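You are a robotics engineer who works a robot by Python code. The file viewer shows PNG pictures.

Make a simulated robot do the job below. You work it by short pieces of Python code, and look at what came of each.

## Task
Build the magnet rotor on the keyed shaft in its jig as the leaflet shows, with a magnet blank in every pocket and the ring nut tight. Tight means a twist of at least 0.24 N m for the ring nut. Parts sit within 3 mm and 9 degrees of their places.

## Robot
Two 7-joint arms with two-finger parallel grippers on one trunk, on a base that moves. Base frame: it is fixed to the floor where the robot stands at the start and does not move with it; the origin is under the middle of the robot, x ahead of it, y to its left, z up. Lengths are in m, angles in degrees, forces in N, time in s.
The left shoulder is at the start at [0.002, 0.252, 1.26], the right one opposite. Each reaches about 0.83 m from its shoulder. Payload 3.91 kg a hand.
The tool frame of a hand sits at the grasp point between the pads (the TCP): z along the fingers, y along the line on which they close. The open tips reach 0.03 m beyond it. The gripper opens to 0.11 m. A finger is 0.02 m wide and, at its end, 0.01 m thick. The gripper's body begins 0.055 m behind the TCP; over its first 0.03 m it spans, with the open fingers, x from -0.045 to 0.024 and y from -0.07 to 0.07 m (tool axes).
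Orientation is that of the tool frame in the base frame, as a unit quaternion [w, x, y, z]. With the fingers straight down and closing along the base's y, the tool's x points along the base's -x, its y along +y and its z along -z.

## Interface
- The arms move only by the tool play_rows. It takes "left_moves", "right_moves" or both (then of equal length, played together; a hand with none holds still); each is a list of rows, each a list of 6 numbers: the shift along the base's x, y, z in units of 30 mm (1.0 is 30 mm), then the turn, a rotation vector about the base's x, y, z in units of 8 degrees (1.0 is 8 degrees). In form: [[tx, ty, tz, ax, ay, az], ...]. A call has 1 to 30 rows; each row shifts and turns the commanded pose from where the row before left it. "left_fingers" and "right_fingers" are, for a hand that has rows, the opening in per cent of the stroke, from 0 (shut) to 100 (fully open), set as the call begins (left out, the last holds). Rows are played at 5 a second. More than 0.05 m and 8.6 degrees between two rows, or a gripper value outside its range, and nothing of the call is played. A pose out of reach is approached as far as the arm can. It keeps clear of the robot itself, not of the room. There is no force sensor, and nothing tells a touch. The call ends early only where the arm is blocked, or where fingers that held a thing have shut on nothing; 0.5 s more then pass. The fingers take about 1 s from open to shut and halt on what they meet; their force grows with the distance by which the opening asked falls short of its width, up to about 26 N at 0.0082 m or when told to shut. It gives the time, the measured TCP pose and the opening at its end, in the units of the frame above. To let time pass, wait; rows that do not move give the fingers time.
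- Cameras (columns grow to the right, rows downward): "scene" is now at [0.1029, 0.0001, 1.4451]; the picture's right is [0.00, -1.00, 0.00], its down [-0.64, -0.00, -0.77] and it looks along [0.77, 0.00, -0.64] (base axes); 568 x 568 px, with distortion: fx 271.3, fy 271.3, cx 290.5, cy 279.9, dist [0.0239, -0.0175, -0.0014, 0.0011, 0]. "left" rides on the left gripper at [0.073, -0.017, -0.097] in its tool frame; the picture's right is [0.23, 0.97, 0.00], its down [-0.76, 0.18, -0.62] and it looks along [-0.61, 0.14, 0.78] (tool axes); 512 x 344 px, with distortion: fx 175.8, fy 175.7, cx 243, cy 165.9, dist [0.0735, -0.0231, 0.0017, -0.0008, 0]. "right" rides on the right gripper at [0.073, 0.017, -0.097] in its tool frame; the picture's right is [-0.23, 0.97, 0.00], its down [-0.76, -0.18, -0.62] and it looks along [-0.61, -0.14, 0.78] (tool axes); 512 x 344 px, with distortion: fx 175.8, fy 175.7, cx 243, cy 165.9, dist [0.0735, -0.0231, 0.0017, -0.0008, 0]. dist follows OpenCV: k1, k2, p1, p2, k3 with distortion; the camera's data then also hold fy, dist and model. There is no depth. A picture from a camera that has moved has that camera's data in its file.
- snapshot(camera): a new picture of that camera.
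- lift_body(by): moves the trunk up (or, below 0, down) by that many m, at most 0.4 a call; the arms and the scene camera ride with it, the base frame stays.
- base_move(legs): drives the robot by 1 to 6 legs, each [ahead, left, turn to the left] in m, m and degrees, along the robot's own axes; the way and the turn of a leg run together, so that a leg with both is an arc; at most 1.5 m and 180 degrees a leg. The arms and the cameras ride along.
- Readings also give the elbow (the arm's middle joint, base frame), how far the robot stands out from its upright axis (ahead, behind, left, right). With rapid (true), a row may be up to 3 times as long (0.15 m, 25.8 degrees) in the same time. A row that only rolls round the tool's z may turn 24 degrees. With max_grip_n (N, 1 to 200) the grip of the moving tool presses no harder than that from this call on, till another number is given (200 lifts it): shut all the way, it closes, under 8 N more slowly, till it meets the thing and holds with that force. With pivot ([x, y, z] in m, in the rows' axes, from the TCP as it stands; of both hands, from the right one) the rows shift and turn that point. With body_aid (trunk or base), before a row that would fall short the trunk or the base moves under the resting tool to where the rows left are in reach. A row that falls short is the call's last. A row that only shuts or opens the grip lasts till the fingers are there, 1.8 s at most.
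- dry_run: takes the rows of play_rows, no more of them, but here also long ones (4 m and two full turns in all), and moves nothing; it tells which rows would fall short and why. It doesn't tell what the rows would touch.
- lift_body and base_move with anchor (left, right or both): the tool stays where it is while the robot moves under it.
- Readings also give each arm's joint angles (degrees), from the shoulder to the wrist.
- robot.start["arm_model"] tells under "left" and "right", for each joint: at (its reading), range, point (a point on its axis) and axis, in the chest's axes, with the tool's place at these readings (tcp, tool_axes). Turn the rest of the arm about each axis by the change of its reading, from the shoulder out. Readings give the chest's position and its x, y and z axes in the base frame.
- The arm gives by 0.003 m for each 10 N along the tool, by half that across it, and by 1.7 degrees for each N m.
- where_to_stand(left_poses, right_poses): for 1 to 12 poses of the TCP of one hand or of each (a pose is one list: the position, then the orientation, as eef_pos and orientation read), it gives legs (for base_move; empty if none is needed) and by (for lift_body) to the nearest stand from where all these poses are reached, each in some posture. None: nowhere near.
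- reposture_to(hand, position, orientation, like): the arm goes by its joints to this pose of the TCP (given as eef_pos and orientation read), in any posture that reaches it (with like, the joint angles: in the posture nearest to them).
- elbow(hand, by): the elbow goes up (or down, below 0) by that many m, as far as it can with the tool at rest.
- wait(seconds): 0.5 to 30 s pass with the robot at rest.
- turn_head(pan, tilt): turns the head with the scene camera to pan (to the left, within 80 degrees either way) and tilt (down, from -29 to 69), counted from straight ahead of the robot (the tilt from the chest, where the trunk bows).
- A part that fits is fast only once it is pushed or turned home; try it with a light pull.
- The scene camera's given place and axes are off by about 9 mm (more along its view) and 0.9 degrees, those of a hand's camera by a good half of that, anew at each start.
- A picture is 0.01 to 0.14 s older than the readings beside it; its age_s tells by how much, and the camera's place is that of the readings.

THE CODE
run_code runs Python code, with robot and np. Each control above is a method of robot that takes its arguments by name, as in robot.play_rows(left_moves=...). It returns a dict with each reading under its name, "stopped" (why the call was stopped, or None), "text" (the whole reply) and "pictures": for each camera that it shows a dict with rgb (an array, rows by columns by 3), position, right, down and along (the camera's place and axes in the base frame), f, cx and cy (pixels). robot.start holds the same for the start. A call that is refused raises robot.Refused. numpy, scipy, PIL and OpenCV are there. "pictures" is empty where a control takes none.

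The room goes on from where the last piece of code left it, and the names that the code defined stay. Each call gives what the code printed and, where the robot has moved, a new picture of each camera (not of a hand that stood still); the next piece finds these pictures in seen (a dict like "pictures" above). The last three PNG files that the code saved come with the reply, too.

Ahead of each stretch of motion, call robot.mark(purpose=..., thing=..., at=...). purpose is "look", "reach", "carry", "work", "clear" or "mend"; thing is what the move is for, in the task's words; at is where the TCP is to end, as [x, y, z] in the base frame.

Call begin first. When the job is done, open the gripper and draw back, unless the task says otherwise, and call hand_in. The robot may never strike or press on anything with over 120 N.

Request:
begin()

```text
The code runs in /workdir/runs/start0.
t: 0.0
left_eef_pos: [0.4427, 0.1841, 1.1081]
left_orientation: [0.0, -0.001, 1.0, 0.0]
left_finger_gap: 0.1099
left_joint angles: [97.2, 39.9, -84.0, 102.4, 91.6, -96.1, 62.7]
left_elbow: [0.2767, 0.4439, 1.2655]
right_eef_pos: [0.4071, -0.1435, 1.1522]
right_orientation: [0.0, 0.0, 1.0, 0.0]
right_finger_gap: 0.1099
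right_joint angles: [117.0, 35.6, -100.7, 107.5, 105.9, -86.4, 69.8]
right_elbow: [0.276, -0.4227, 1.3557]
trunk travel left (down, up): [-0.514, 0.0]
robot x, y, heading: [-0.002, 0.0007, -0.1]
stands out: [0.494, 0.28, 0.511, 0.489]
chest position: [-0.0171, 0.0017, 1.2632]
chest axes: [[0.9928, 0.0, -0.1196], [0.0, 1.0, 0.0], [0.1196, 0.0, 0.9928]]
head pan, tilt: [0.1, 40.0]
at 0 s; pictures: scene, right, left
```

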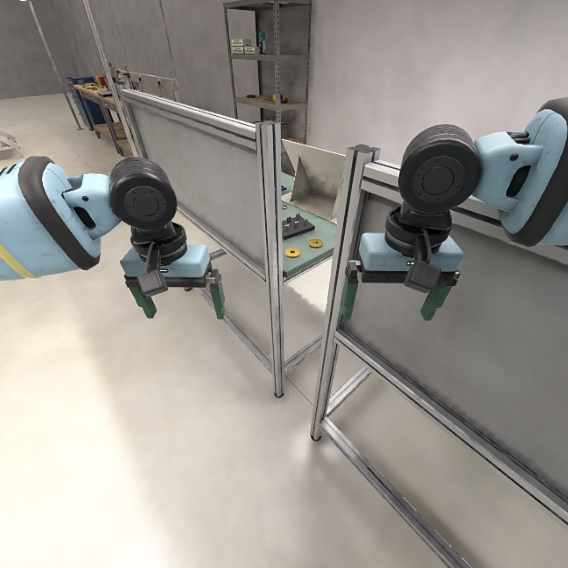

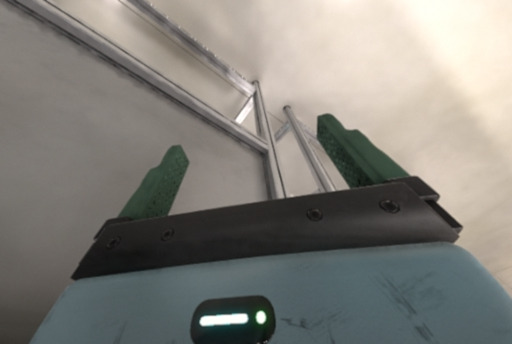

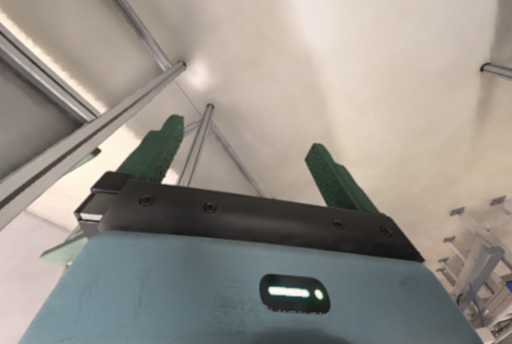

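```python
import numpy as np, cv2
from PIL import Image
s=robot.start
print(s.keys())
for k,v in s.items():
    if k not in('pictures','text'): print(k,v)
p=s['pictures']['scene']
print({k:v for k,v in p.items() if k!='rgb'})
Image.fromarray(p['rgb']).resize((1136,1136),Image.LANCZOS).save('a.png')
```

```text
dict_keys(['stopped', 'text', 't', 'left_eef_pos', 'left_orientation', 'left_finger_gap', 'left_joint angles', 'left_elbow', 'right_eef_pos', 'right_orientation', 'right_finger_gap', 'right_joint angles', 'right_elbow', 'trunk travel left (down, up)', 'robot x, y, heading', 'stands out', 'chest position', 'chest axes', 'head pan, tilt', 'pictures', 'arm_model'])
stopped None
t 0.0
left_eef_pos [0.4427, 0.1841, 1.1081]
left_orientation [0.0, -0.001, 1.0, 0.0]
left_finger_gap 0.1099
left_joint angles [97.2, 39.9, -84.0, 102.4, 91.6, -96.1, 62.7]
left_elbow [0.2767, 0.4439, 1.2655]
right_eef_pos [0.4071, -0.1435, 1.1522]
right_orientation [0.0, 0.0, 1.0, 0.0]
right_finger_gap 0.1099
right_joint angles [117.0, 35.6, -100.7, 107.5, 105.9, -86.4, 69.8]
right_elbow [0.276, -0.4227, 1.3557]
trunk travel left (down, up) [-0.514, 0.0]
robot x, y, heading [-0.002, 0.0007, -0.1]
stands out [0.494, 0.28, 0.511, 0.489]
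chest position [-0.0171, 0.0017, 1.2632]
chest axes [[0.9928, 0.0, -0.1196], [0.0, 1.0, 0.0], [0.1196, 0.0, 0.9928]]
head pan, tilt [0.1, 40.0]
arm_model {'left': {'at': [97.24, 39.91, -83.97, 102.42, 91.64, -96.05, 62.69], 'range': [[-66.0, 170.0], [-23.0, 147.0], [-147.0, 147.0], [2.0, 144.0], [-164.0, 164.0], [-115.0, 115.0], [-172.0, 172.0]], 'point': [[0.02, 0.182, 0.0], [0.02, 0.252, 0.0], [0.096, 0.3161, 0.0097], [0.2918, 0.4426, 0.0377], [0.3615, 0.3697, 0.0574], [0.4538, 0.1853, 0.0907], [0.4603, 0.1853, 0.0361]], 'axis': [[0.0, -1.0, 0.0], [-0.126, 0.0, 0.992], [-0.7609, -0.6416, -0.0967], [0.1922, -0.0806, -0.978], [-0.4415, 0.8829, -0.1595], [-0.8816, -0.46, -0.1061], [-0.1195, 0.0002, 0.9928]], 'slides': [False, False, False, False, False, False, False], 'tcp': [0.4765, 0.1852, -0.0979], 'tool_axes': [[-0.9928, -0.0014, -0.1195], [-0.0014, 1.0, -0.0004], [0.1195, -0.0002, -0.9928]]}, 'right': {'at': [116.99, 35.64, -100.7, 107.46, 105.91, -86.44, 69.79], 'range': [[-66.0, 170.0], [-23.0, 147.0], [-147.0, 147.0], [2.0, 144.0], [-164.0, 164.0], [-115.0, 115.0], [-172.0, 172.0]], 'point': [[0.02, -0.182, 0.0], [0.02, -0.252, 0.0], [0.0923, -0.3102, 0.0368], [0.2788, -0.4219, 0.1256], [0.3393, -0.3394, 0.135], [0.4124, -0.1437, 0.1307], [0.4189, -0.1437, 0.0761]], 'axis': [[0.0, -1.0, 0.0], [0.4539, 0.0, -0.8911], [0.7242, -0.5826, 0.3689], [-0.3496, 0.1509, 0.9247], [0.3497, 0.9366, -0.0206], [0.9317, -0.3454, 0.1122], [0.1196, -0.0001, -0.9928]], 'slides': [False, False, False, False, False, False, False], 'tcp': [0.4351, -0.1437, -0.058], 'tool_axes': [[-0.9928, -0.0001, -0.1196], [-0.0001, 1.0, -0.0001], [0.1196, -0.0001, -0.9928]]}}
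{'position': array([1.0290e-01, 1.0000e-04, 1.4451e+00]), 'right': array([ 0.0014, -1.    ,  0.    ]), 'down': array([-0.6433, -0.0009, -0.7656]), 'along': array([ 0.7656,  0.0011, -0.6433]), 'f': 271.3, 'cx': 290.5, 'cy': 279.9, 'fy': 271.3, 'dist': array([ 0.0239, -0.0175, -0.0014,  0.0011,  0.    ]), 'model': 'radial', 'age_s': 0.075}
at 0 s; pictures: a.png
```

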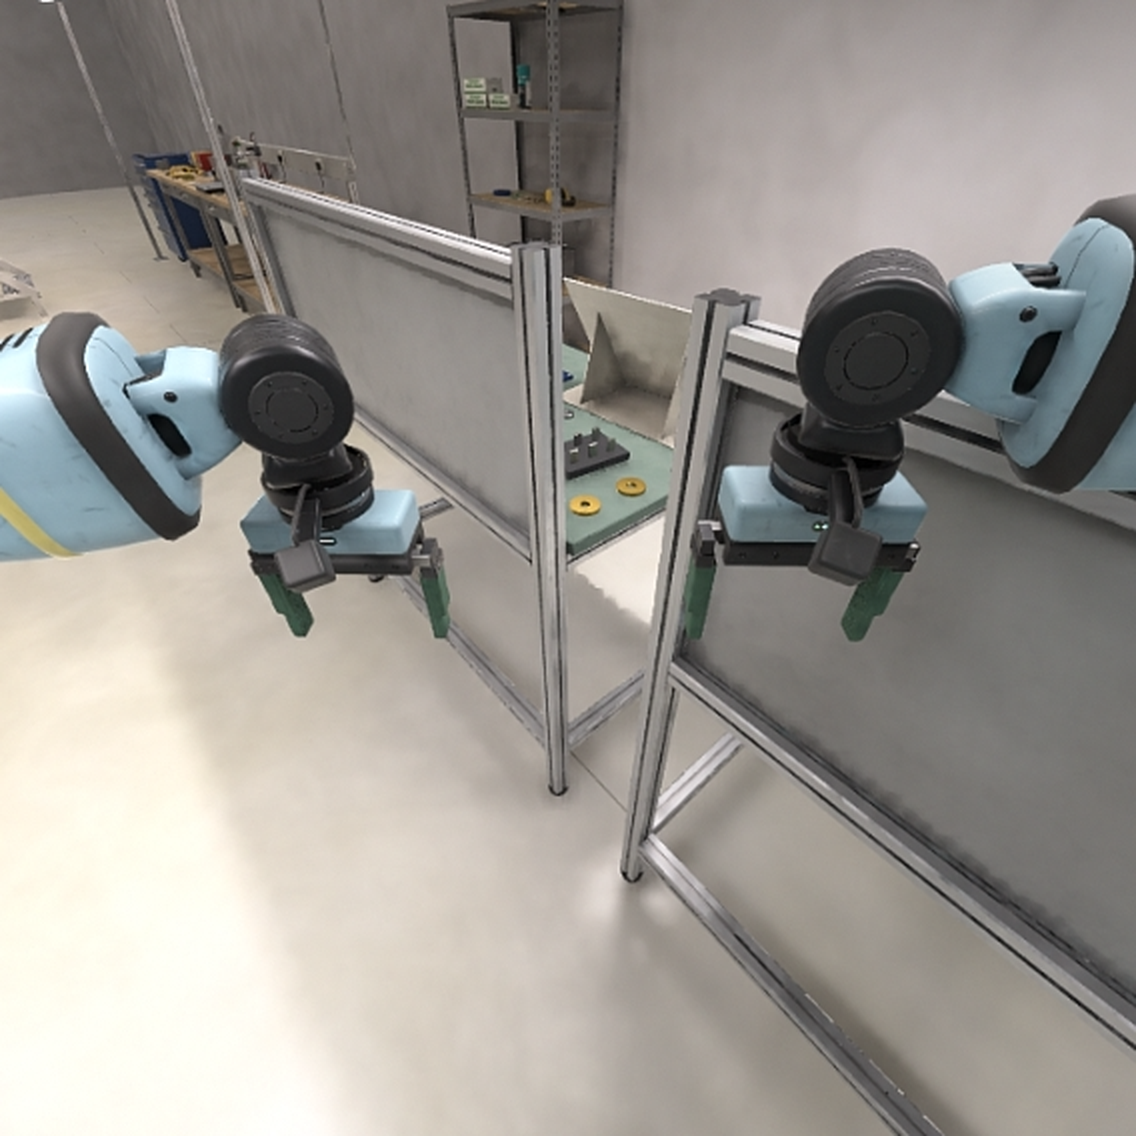

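```python
def K(p): return np.array([[p['f'],0,p['cx']],[0,p.get('fy',p['f']),p['cy']],[0,0,1.]])
def ray(p,u,v):
    n=cv2.undistortPoints(np.array([[[u,v]]],float),K(p),np.array(p['dist'],float))[0,0]
    d=n[0]*np.array(p['right'])+n[1]*np.array(p['down'])+np.array(p['along'])
    return np.array(p['position']),d/np.linalg.norm(d)
def onz(p,u,v,z):
    o,d=ray(p,u,v); return o+d*(z-o[2])/d[2]
def proj(p,X):
    X=np.atleast_2d(np.array(X,float))-np.array(p['position'])
    c=np.stack([X@p['right'],X@p['down'],X@p['along']],1)
    return cv2.projectPoints(c,np.zeros(3),np.zeros(3),K(p),np.array(p['dist'],float))[0][:,0]
def tri(obs):
    A=np.zeros((3,3));b=np.zeros(3)
    for p,u,v in obs:
        o,d=ray(p,u,v);M=np.eye(3)-np.outer(d,d);A+=M;b+=M@o
    X=np.linalg.solve(A,b)
    return X,[np.round(proj(p,X)[0]-[u,v],1) for p,u,v in obs]
def save(p,name,s=2,box=None):
    im=Image.fromarray(p['rgb'] if isinstance(p,dict) else p)
    if box: im=im.crop(box)
    im.resize((int(im.width*s),int(im.height*s)),Image.BICUBIC).save(name)
np.set_printoptions(precision=4,suppress=True)
p0=s['pictures']['scene']
for uv in [(279,395),(315.5,438),(188,290)]: print(onz(p0,*uv,0))
robot.mark(purpose="look",thing="way to the bench",at=s['right_eef_pos'])
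r=robot.turn_head(pan=55,tilt=25); pL=r['pictures'].get('scene') or robot.snapshot(camera='scene')['pictures']['scene']
r=robot.turn_head(pan=-70,tilt=25); pR=r['pictures'].get('scene') or robot.snapshot(camera='scene')['pictures']['scene']
print(r['text'])
save(pL,'a.png');save(pR,'b.png')
```

```text
[0.8395 0.0646 0.    ]
[ 0.6241 -0.1205  0.    ]
[1.6967 0.8136 0.    ]
t: 4.1
left_eef_pos: [0.4428, 0.1841, 1.1081]
left_orientation: [0.0, -0.001, 1.0, 0.0]
left_finger_gap: 0.1099
left_joint angles: [97.2, 39.9, -84.0, 102.4, 91.6, -96.1, 62.7]
left_elbow: [0.2767, 0.4439, 1.2655]
right_eef_pos: [0.4071, -0.1435, 1.1522]
right_orientation: [0.0, 0.0, 1.0, 0.0]
right_finger_gap: 0.1099
right_joint angles: [117.0, 35.6, -100.7, 107.5, 105.9, -86.4, 69.8]
right_elbow: [0.276, -0.4227, 1.3557]
trunk travel left (down, up): [-0.514, 0.0]
robot x, y, heading: [-0.002, 0.0007, -0.1]
stands out: [0.494, 0.28, 0.511, 0.489]
chest position: [-0.0171, 0.0017, 1.2632]
chest axes: [[0.9928, 0.0, -0.1196], [0.0, 1.0, 0.0], [0.1196, 0.0, 0.9928]]
head pan, tilt: [-70.0, 25.1]
at 4 s; pictures: scene, a.png, b.png
```

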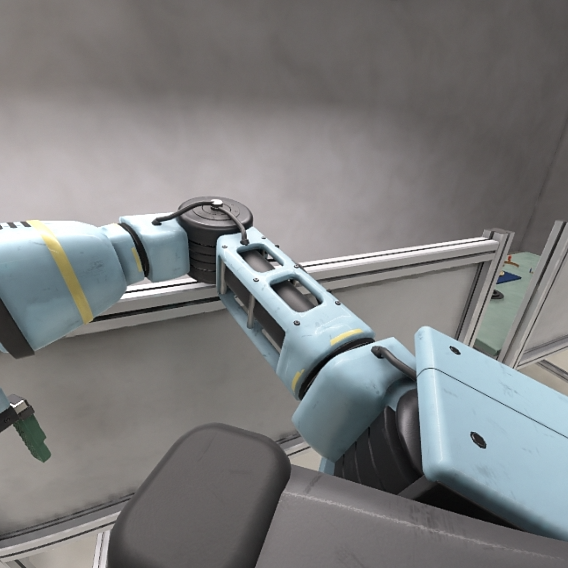

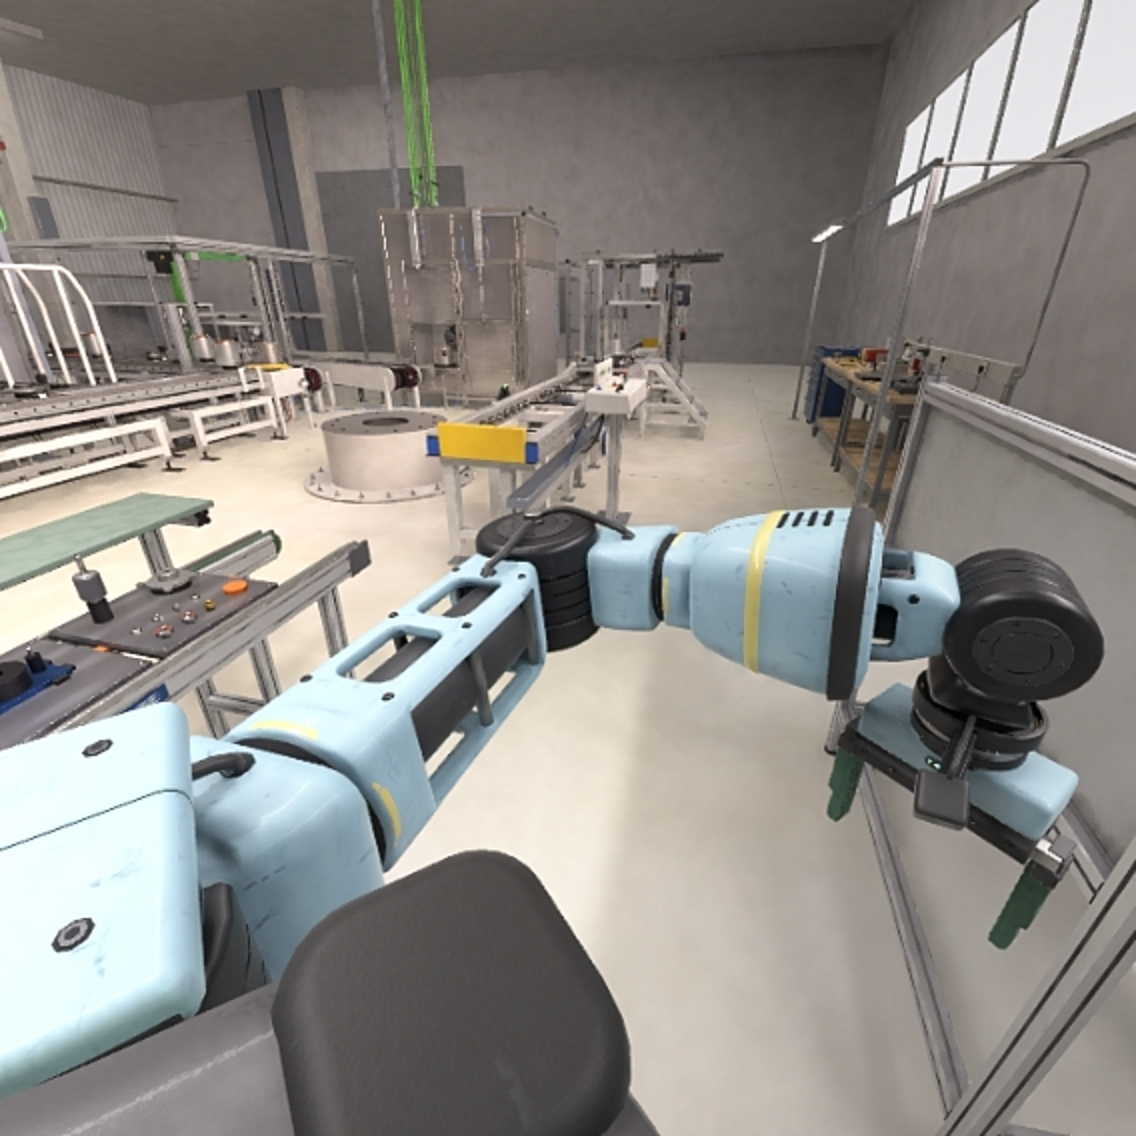

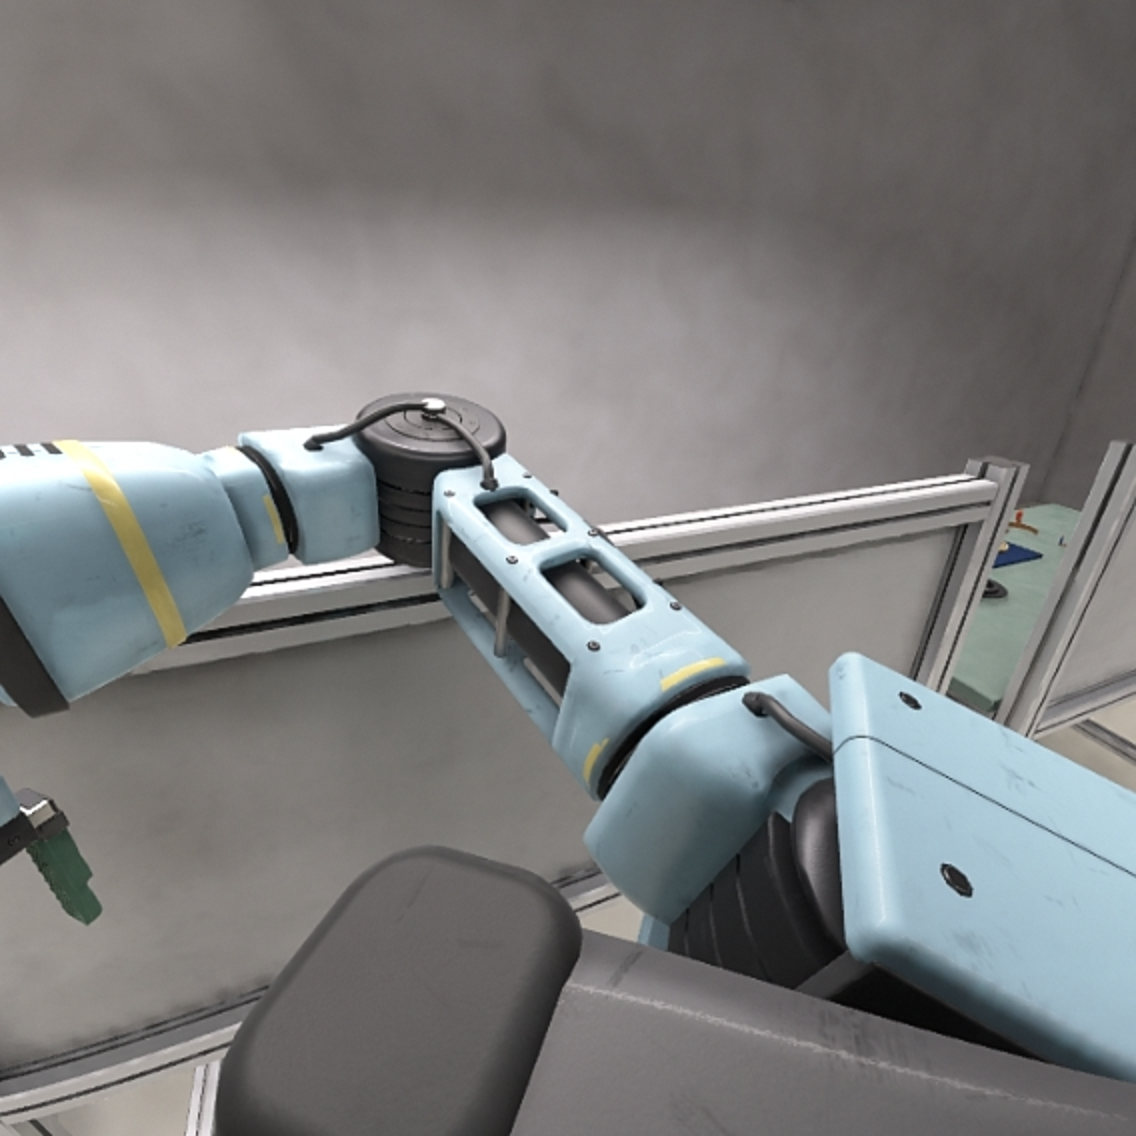

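```python
save(p0,'a.png',8,(260,120,360,290))
save(pL,'b.png',5,(0,220,200,390))
save(pL,'c.png',4,(290,60,568,400))
```

```text
at 4 s; pictures: a.png, b.png, c.png
```

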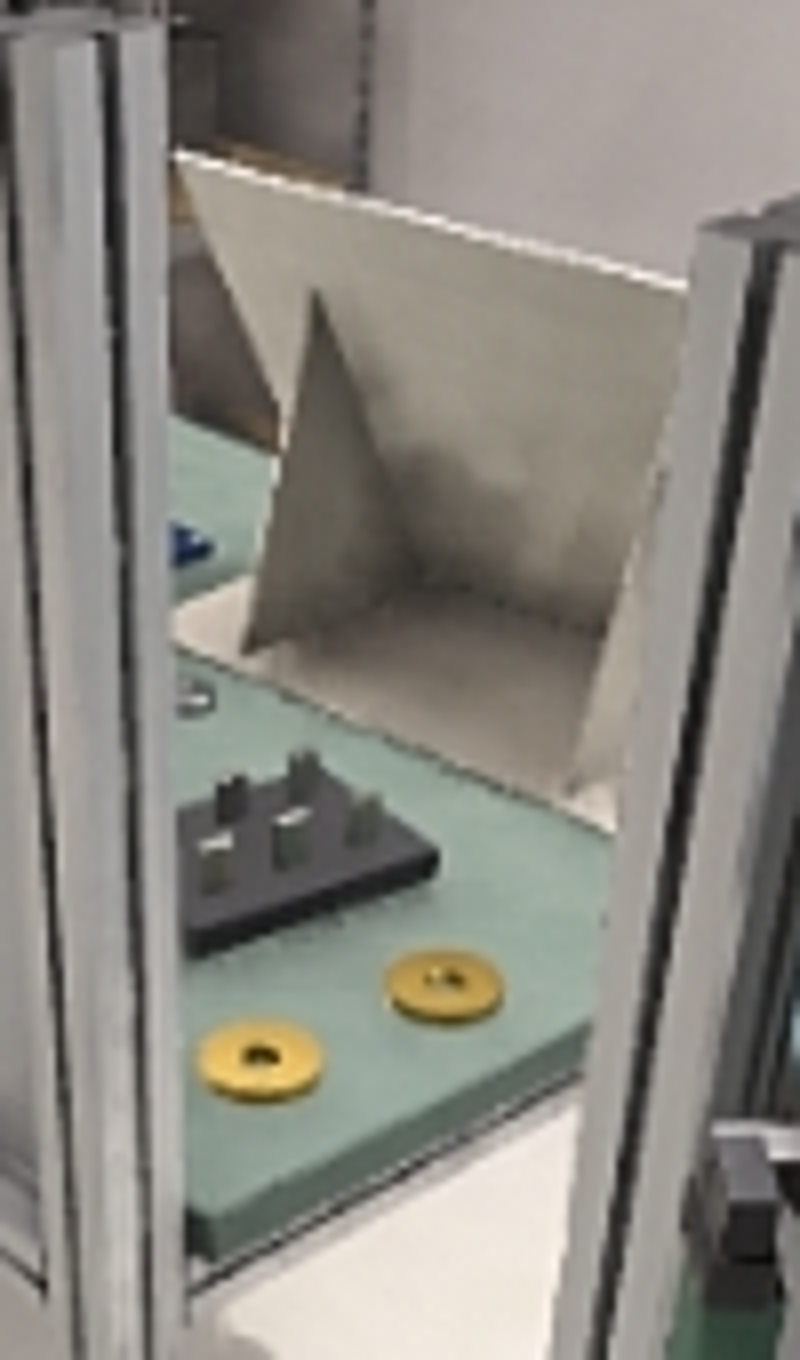

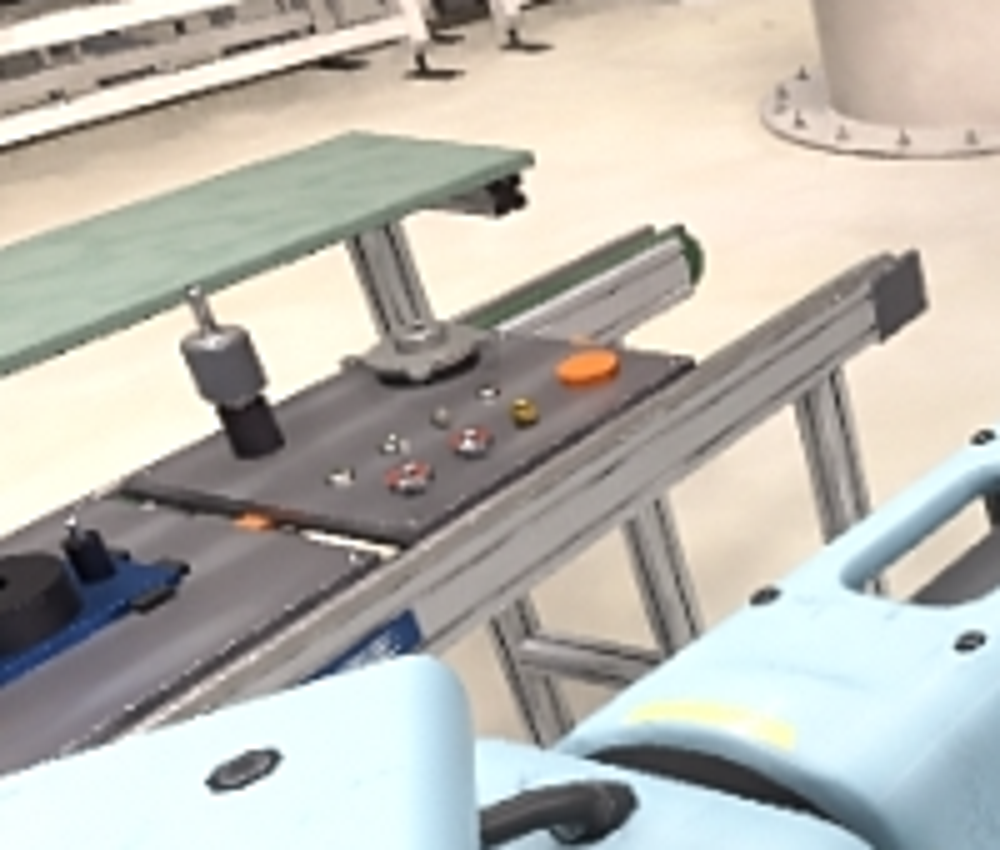

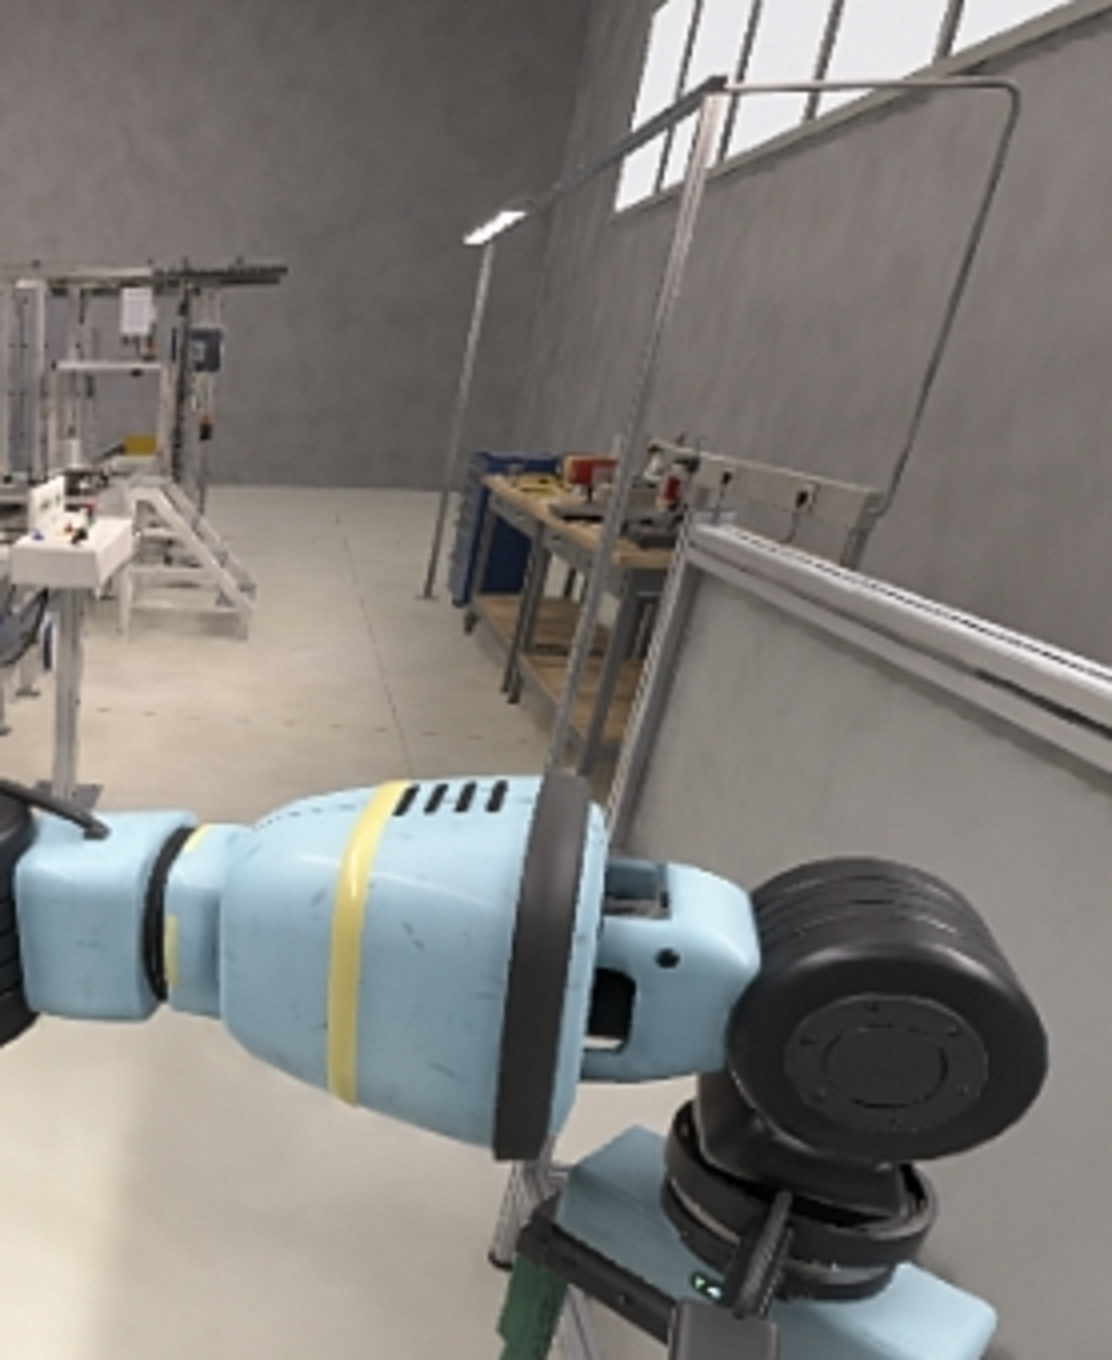

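```python
A=onz(p0,279,395,0);B=onz(pL,415.5,375,0);print(A,B,np.degrees(np.arctan2(*(B-A)[[1,0]])))
th=np.radians(41.0);U=np.array([np.cos(th),np.sin(th),0]);W=np.array([np.sin(th),-np.cos(th),0])
def uw(X): return np.round([X@U,X@W,X[2]],3)
print('A',uw(A),'B',uw(B))
for n,uv in dict(lamp_post_far=(397,209),blue_cab=(405,211),wood_leg_far=(407,218),wood_leg_mid=(417.5,235),ctrlpost=(308,259),stair=(352,219),convleg=(229,281),farwall1=(360,181.5),farwall2=(398,182.5)).items():
    print(n,uw(onz(pL,*uv,0)))
for n,uv in dict(lamp_post_far=(80,129),wood_leg_far=(99,138),wood_leg_mid=(121,155)).items():
    print(n,uw(onz(p0,*uv,0)))
# rays
for n,p,uv in [('lamp near top',pL,(469,82)),('lamp near low',pL,(429,252)),('shelf L',p0,(232,100)),('shelf M',p0,(277,100)),('shelf R',p0,(307,100)),('shelf R',p0,(305,140)),('corner',pR,(518,250)),('conv end',pL,(180,277)),('bench corner',p0,(286,272)),('benchedge',p0,(333,247)),('top post',p0,(268,123))]:
    o,d=ray(p,*uv);print(n,uw(o),uw(d/np.hypot(d[0],d[1])))
save(p0,'a.png',4,(30,0,330,200))
save(s['pictures']['left'],'b.png',2.5)
save(s['pictures']['right'],'c.png',2.5)
```

```text
[0.8395 0.0646 0.    ] [1.6792 0.7986 0.    ] 41.15335727327096
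A [0.676 0.502 0.   ] B [1.791 0.499 0.   ]
lamp_post_far [8.553 1.018 0.   ]
blue_cab [ 8.291  1.202 -0.   ]
wood_leg_far [7.361 1.138 0.   ]
wood_leg_mid [5.782 1.134 0.   ]
ctrlpost [ 3.962 -0.704  0.   ]
stair [ 6.945 -0.172  0.   ]
convleg [ 2.941 -1.531  0.   ]
farwall1 [16.677 -0.157  0.   ]
farwall2 [16.489  1.821  0.   ]
lamp_post_far [8.897 1.051 0.   ]
wood_leg_far [7.627 1.179 0.   ]
wood_leg_mid [6.004 1.171 0.   ]
lamp near top [ 0.107 -0.02   1.471] [0.969 0.246 0.167]
lamp near low [ 0.107 -0.02   1.471] [ 0.97   0.244 -0.308]
shelf L [0.078 0.067 1.445] [ 0.86   0.51  -0.116]
shelf M [0.078 0.067 1.445] [ 0.782  0.623 -0.118]
shelf R [0.078 0.067 1.445] [ 0.722  0.692 -0.118]
shelf R [0.078 0.067 1.445] [ 0.723  0.691 -0.229]
corner [-0.031  0.102  1.471] [-0.884  0.468 -0.259]
conv end [ 0.107 -0.02   1.471] [ 0.787 -0.616 -0.415]
bench corner [0.078 0.067 1.445] [ 0.769  0.639 -0.792]
benchedge [0.078 0.067 1.445] [ 0.624  0.782 -0.642]
top post [0.078 0.067 1.445] [ 0.801  0.598 -0.179]
at 4 s; pictures: a.png, b.png, c.png
```

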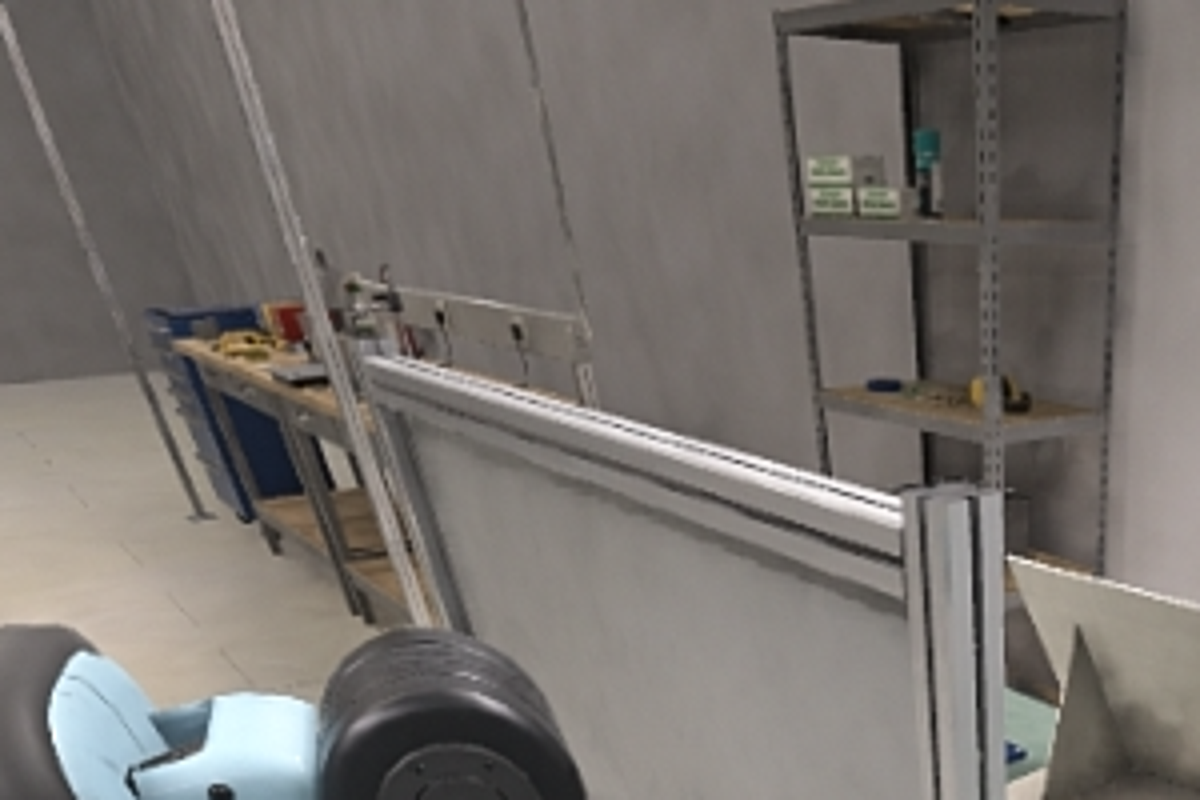

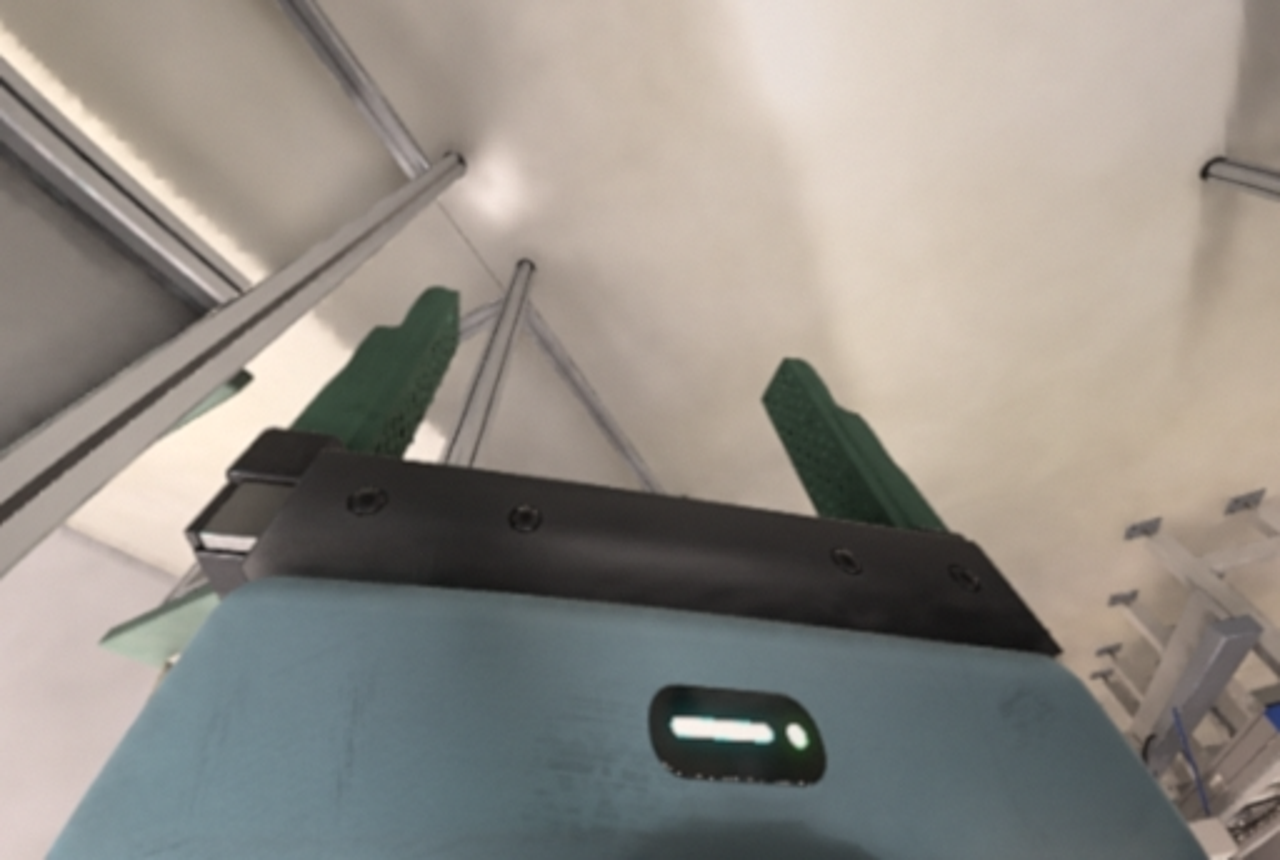

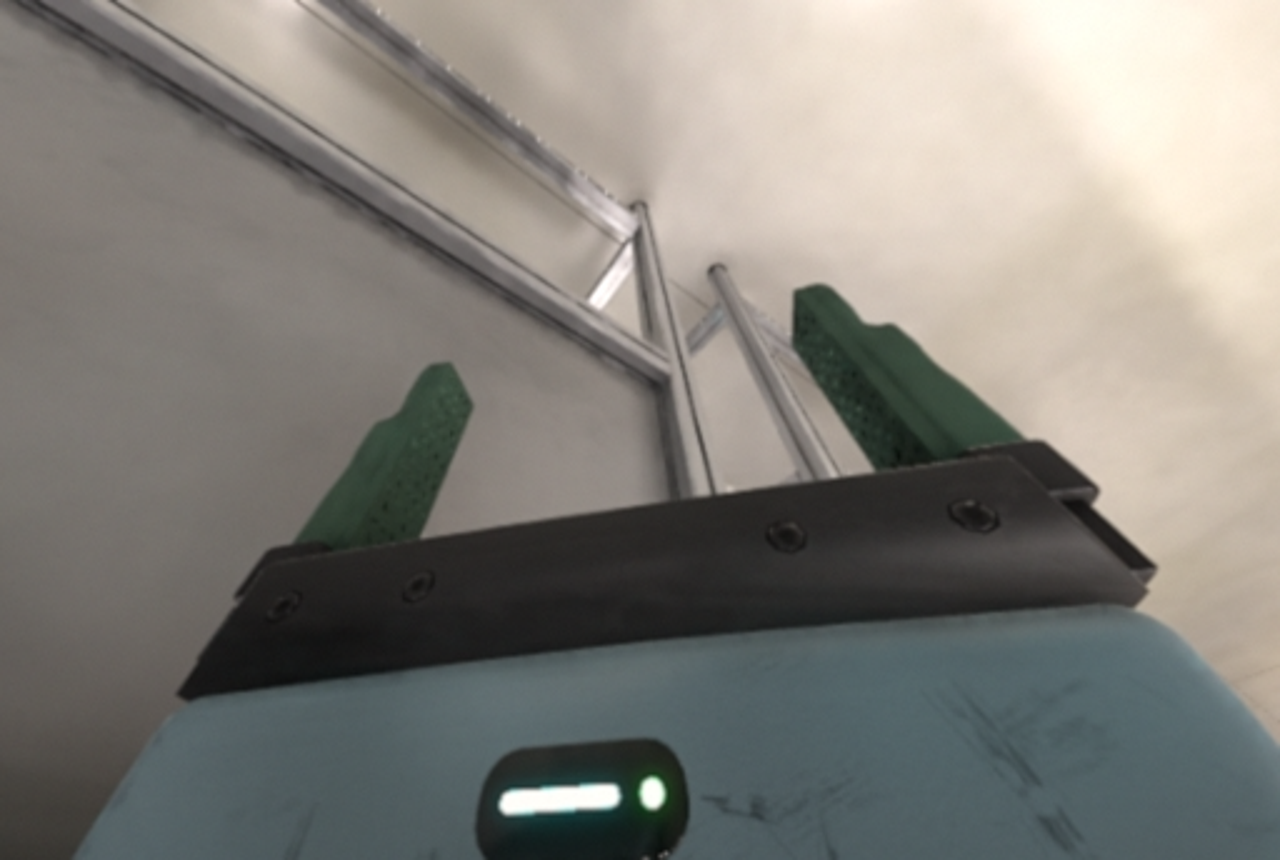

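```python
pl0=s['pictures']['left']
for uv in [(26,209),(70,232),(183,64),(210,106),(484,67)]: print(uv,uw(onz(pl0,*uv,0)))
for z in (0.85,0):
  print('z',z)
  for uv in [(286,272),(333,247),(281.5,200),(337,224),(282,172),(295,177),(282,192),(295,187),(290,202),(312,193),(336,200),(331,220),(292.5,252),(315.5,243)]: print(uv,uw(onz(p0,*uv,z)))
for uv in [(100,150),(41,256),(85,236),(64,265)]: print(uv,uw(onz(pl0,*uv,0.85)))
for uv in [(518,251),(540,256),(498,349)]: print(uv,uw(onz(pR,*uv,0.85)),uw(onz(pR,*uv,0)))
save(pl0,'b.png',6,(0,120,160,320))
save(pR,'c.png',6,(450,200,568,420))
```

```text
(26, 209) [0.705 2.771 0.   ]
(70, 232) [1.169 2.806 0.   ]
(183, 64) [0.394 0.521 0.   ]
(210, 106) [0.669 0.522 0.   ]
(484, 67) [ 1.237 -1.023  0.   ]
z 0.85
(286, 272) [0.656 0.548 0.85 ]
(333, 247) [0.656 0.792 0.85 ]
(281.5, 200) [1.134 0.921 0.85 ]
(337, 224) [0.771 0.945 0.85 ]
(282, 172) [1.462 1.195 0.85 ]
(295, 177) [1.34  1.198 0.85 ]
(282, 192) [1.213 0.989 0.85 ]
(295, 187) [1.22  1.091 0.85 ]
(290, 202) [1.086 0.938 0.85 ]
(312, 193) [1.095 1.105 0.85 ]
(336, 200) [0.947 1.135 0.85 ]
(331, 220) [0.815 0.953 0.85 ]
(292.5, 252) [0.735 0.647 0.85 ]
(315.5, 243) [0.722 0.761 0.85 ]
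z 0
(286, 272) [1.482 1.234 0.   ]
(333, 247) [1.482 1.827 0.   ]
(281.5, 200) [2.643 2.139 0.   ]
(337, 224) [1.762 2.2   0.   ]
(282, 172) [3.439 2.804 0.   ]
(295, 177) [3.142 2.812 0.   ]
(282, 192) [ 2.836  2.307 -0.   ]
(295, 187) [2.851 2.554 0.   ]
(290, 202) [2.527 2.182 0.   ]
(312, 193) [2.548 2.586 0.   ]
(336, 200) [2.189 2.66  0.   ]
(331, 220) [1.868 2.218 0.   ]
(292.5, 252) [1.674 1.476 0.   ]
(315.5, 243) [1.643 1.751 0.   ]
(100, 150) [0.442 0.523 0.85 ]
(41, 256) [0.669 1.17  0.85 ]
(85, 236) [0.659 0.892 0.85 ]
(64, 265) [0.76  1.172 0.85 ]
(518, 251) [-2.132  1.212  0.85 ] [-5.007  2.732  0.   ]
(540, 256) [-2.16   1.094  0.85 ] [-5.074  2.452  0.   ]
(498, 349) [-0.975  0.552  0.85 ] [-2.266  1.168  0.   ]
at 4 s; pictures: b.png, c.png
```

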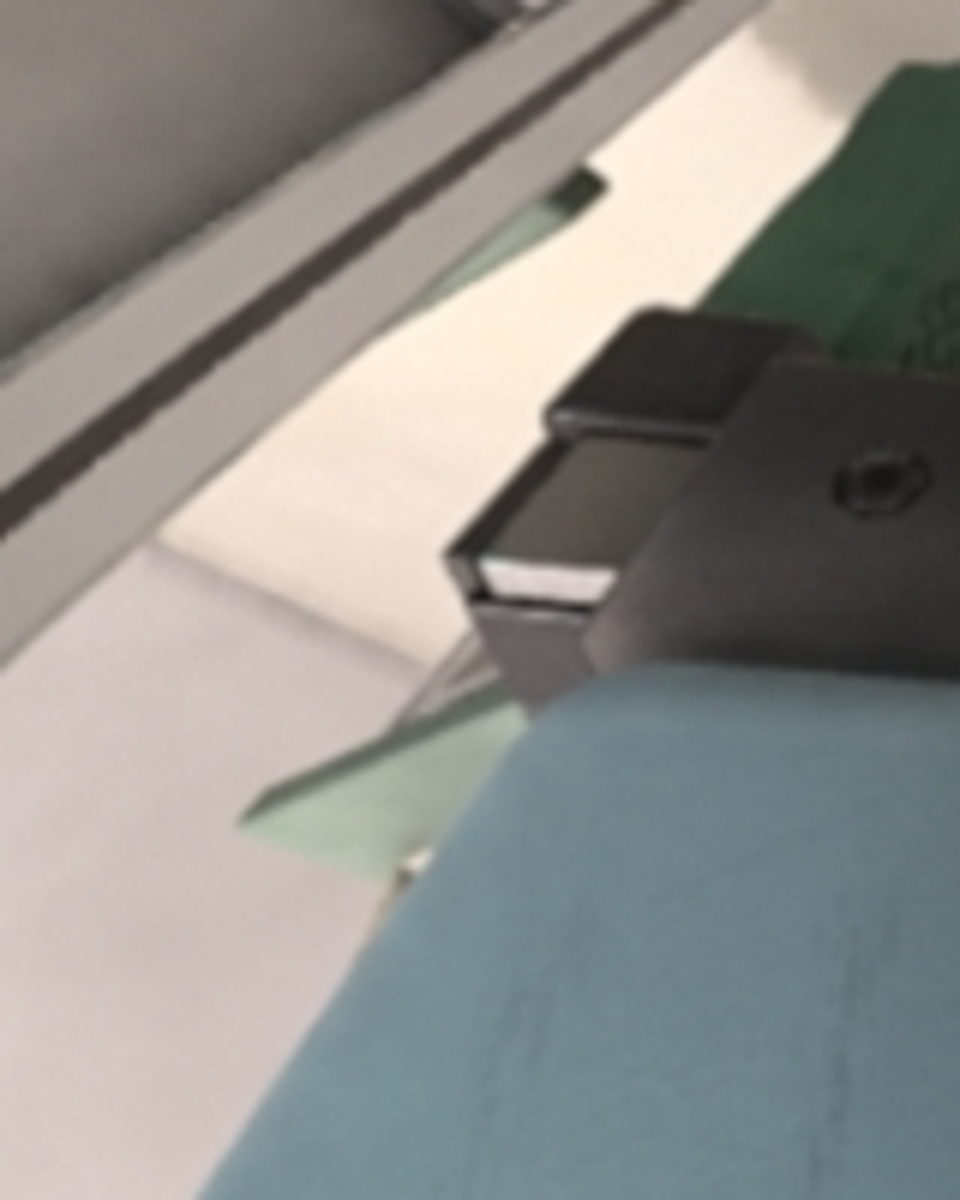

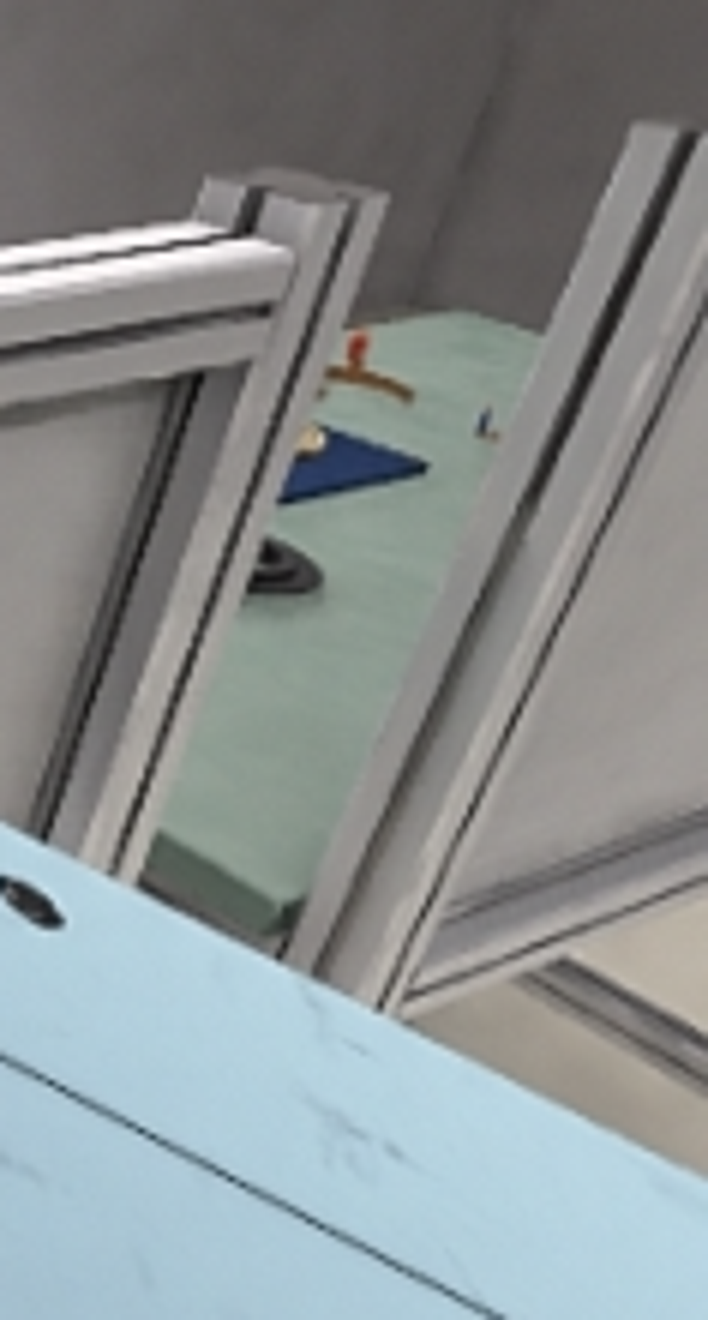

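```python
def leg(a,b):
    # a,b: x,y,heading(deg); constant body twist
    t=np.radians(b[2]-a[2]);h=np.radians(a[2])
    d=np.array([[np.cos(h),np.sin(h)],[-np.sin(h),np.cos(h)]])@(np.array(b[:2])-a[:2])
    if abs(t)>1e-6:
        V=np.array([[np.sin(t),-(1-np.cos(t))],[1-np.cos(t),np.sin(t)]])/t
        d=np.linalg.solve(V,d)
    return [float(d[0]),float(d[1]),float(np.degrees(t))]
def P(u,w,h): 
    X=u*U+w*W; return np.array([X[0],X[1],h+41.0])
r=robot.turn_head(pan=-35,tilt=35)
robot.mark(purpose="reach",thing="bench with the jig",at=list(1.3*U+1.3*W+[0,0,1.15]))
a=np.array(r['robot x, y, heading']);b=P(0.3,-0.27,5)
print(leg(a,b),b)
r=robot.base_move(legs=[leg(a,b)])
print(r['text'])
```

```text
[0.20873096582707631, 0.3578158748131745, 46.1] [ 0.0493  0.4006 46.    ]
t: 9.2
left_eef_pos: [0.2409, 0.8404, 1.109]
left_orientation: [0.0, -0.387, 0.922, 0.0]
left_finger_gap: 0.1099
left_joint angles: [97.2, 39.9, -84.0, 102.4, 91.6, -96.0, 62.7]
left_elbow: [-0.0607, 0.9023, 1.2672]
right_eef_pos: [0.4489, 0.5852, 1.1519]
right_orientation: [-0.001, -0.387, 0.922, 0.0]
right_finger_gap: 0.1099
right_joint angles: [117.0, 35.6, -100.7, 107.4, 105.9, -86.4, 69.8]
right_elbow: [0.5535, 0.2943, 1.3557]
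trunk travel left (down, up): [-0.514, 0.0]
robot x, y, heading: [0.0593, 0.3966, 45.6]
stands out: [0.494, 0.28, 0.51, 0.49]
chest position: [0.0498, 0.384, 1.2619]
chest axes: [[0.6953, 0.7087, -0.1195], [-0.7138, 0.7004, 0.0007], [0.0842, 0.0848, 0.9928]]
head pan, tilt: [-35.0, 35.1]
at 9 s; pictures: scene, right, left
```

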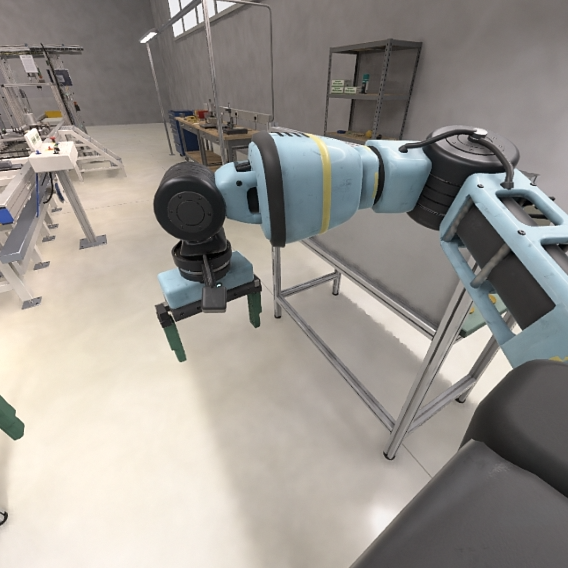

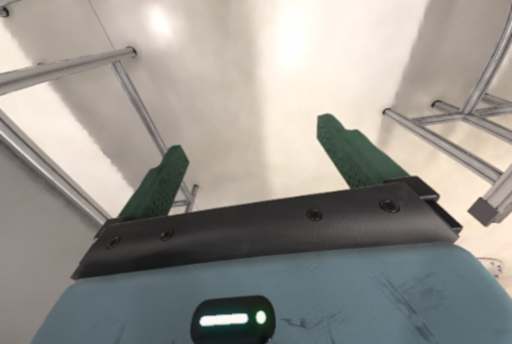

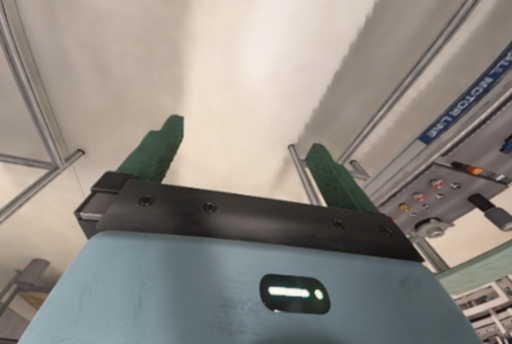

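```python
a=np.array(r['robot x, y, heading'])
pts=[a,P(1.7,-0.22,0),P(2.52,0.6,-90)]
L=[leg(pts[i],pts[i+1]) for i in range(len(pts)-1)];print(L)
r=robot.base_move(legs=L)
print(r['text'])
```

```text
[[1.3926809863765832, -0.09639281396951496, -4.600000000000001], [1.2880529879718154, 3.6448225804190203e-16, -90.0]]
t: 22.3
left_eef_pos: [2.7389, 0.965, 1.1093]
left_orientation: [0.0, 0.431, 0.902, 0.0]
left_finger_gap: 0.1099
left_joint angles: [97.2, 39.9, -84.0, 102.4, 91.7, -96.1, 62.7]
left_elbow: [2.8333, 1.2576, 1.2642]
right_eef_pos: [2.4592, 0.7869, 1.1527]
right_orientation: [0.0, 0.432, 0.902, 0.0]
right_finger_gap: 0.1099
right_joint angles: [117.0, 35.6, -100.7, 107.5, 105.9, -86.4, 69.8]
right_elbow: [2.1595, 0.7187, 1.3543]
trunk travel left (down, up): [-0.514, 0.0]
robot x, y, heading: [2.3184, 1.195, -51.2]
stands out: [0.495, 0.28, 0.511, 0.489]
chest position: [2.3056, 1.2084, 1.2625]
chest axes: [[0.6219, -0.7739, -0.1202], [0.7795, 0.6264, 0.0], [0.0753, -0.0937, 0.9928]]
head pan, tilt: [-34.9, 35.1]
cut short: leg 2
at 22 s; pictures: scene, right, left
```

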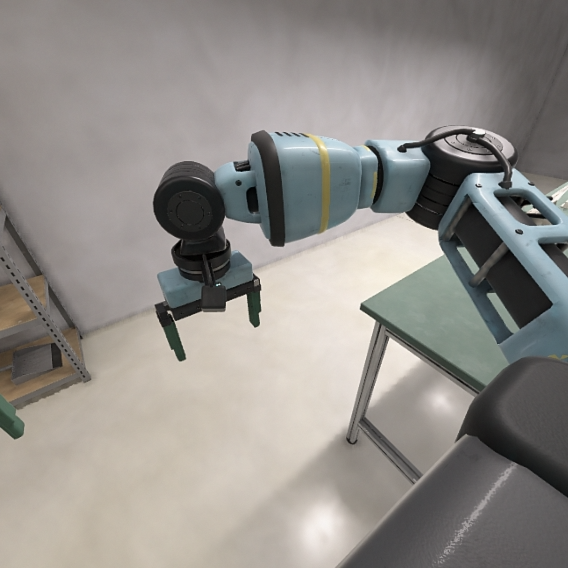

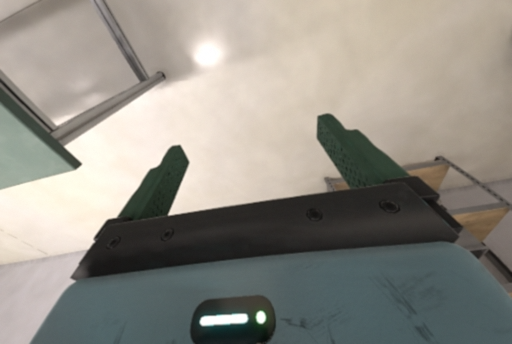

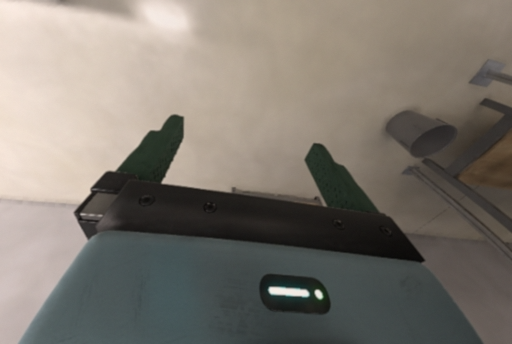

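```python
print(r['stopped'],r.keys())
p1=seen['scene']
print(uw(np.array([*r['robot x, y, heading'][:2],0])))
print('corner',uw(onz(p1,361,305,0.85)),'foot',uw(onz(p1,351.5,441,0)),'shelf',uw(onz(p1,88,380,0)),'wall',uw(onz(p1,120,319,0)),uw(onz(p1,380,221,0)))
print(uw(onz(p1,442,256,0.85)),uw(onz(p1,484,385,0.85)))
print(tri([(p1,361,305),(seen['right'],78,168)]))
```

```text
None dict_keys(['stopped', 'text', 't', 'left_eef_pos', 'left_orientation', 'left_finger_gap', 'left_joint angles', 'left_elbow', 'right_eef_pos', 'right_orientation', 'right_finger_gap', 'right_joint angles', 'right_elbow', 'trunk travel left (down, up)', 'robot x, y, heading', 'stands out', 'chest position', 'chest axes', 'head pan, tilt', 'cut short', 'pictures'])
[2.534 0.619 0.   ]
corner [1.852 1.125 0.85 ] foot [1.831 1.043 0.   ] shelf [2.846 2.251 0.   ] wall [2.586 2.726 0.   ] [-0.562  2.723  0.   ]
[1.314 1.133 0.85 ] [1.846 0.737 0.85 ]
(array([2.1198, 0.3061, 0.8022]), [array([-0. , -0.4]), array([ 0.2, -0.5])])
at 22 s; pictures: none, as the robot has not moved
```

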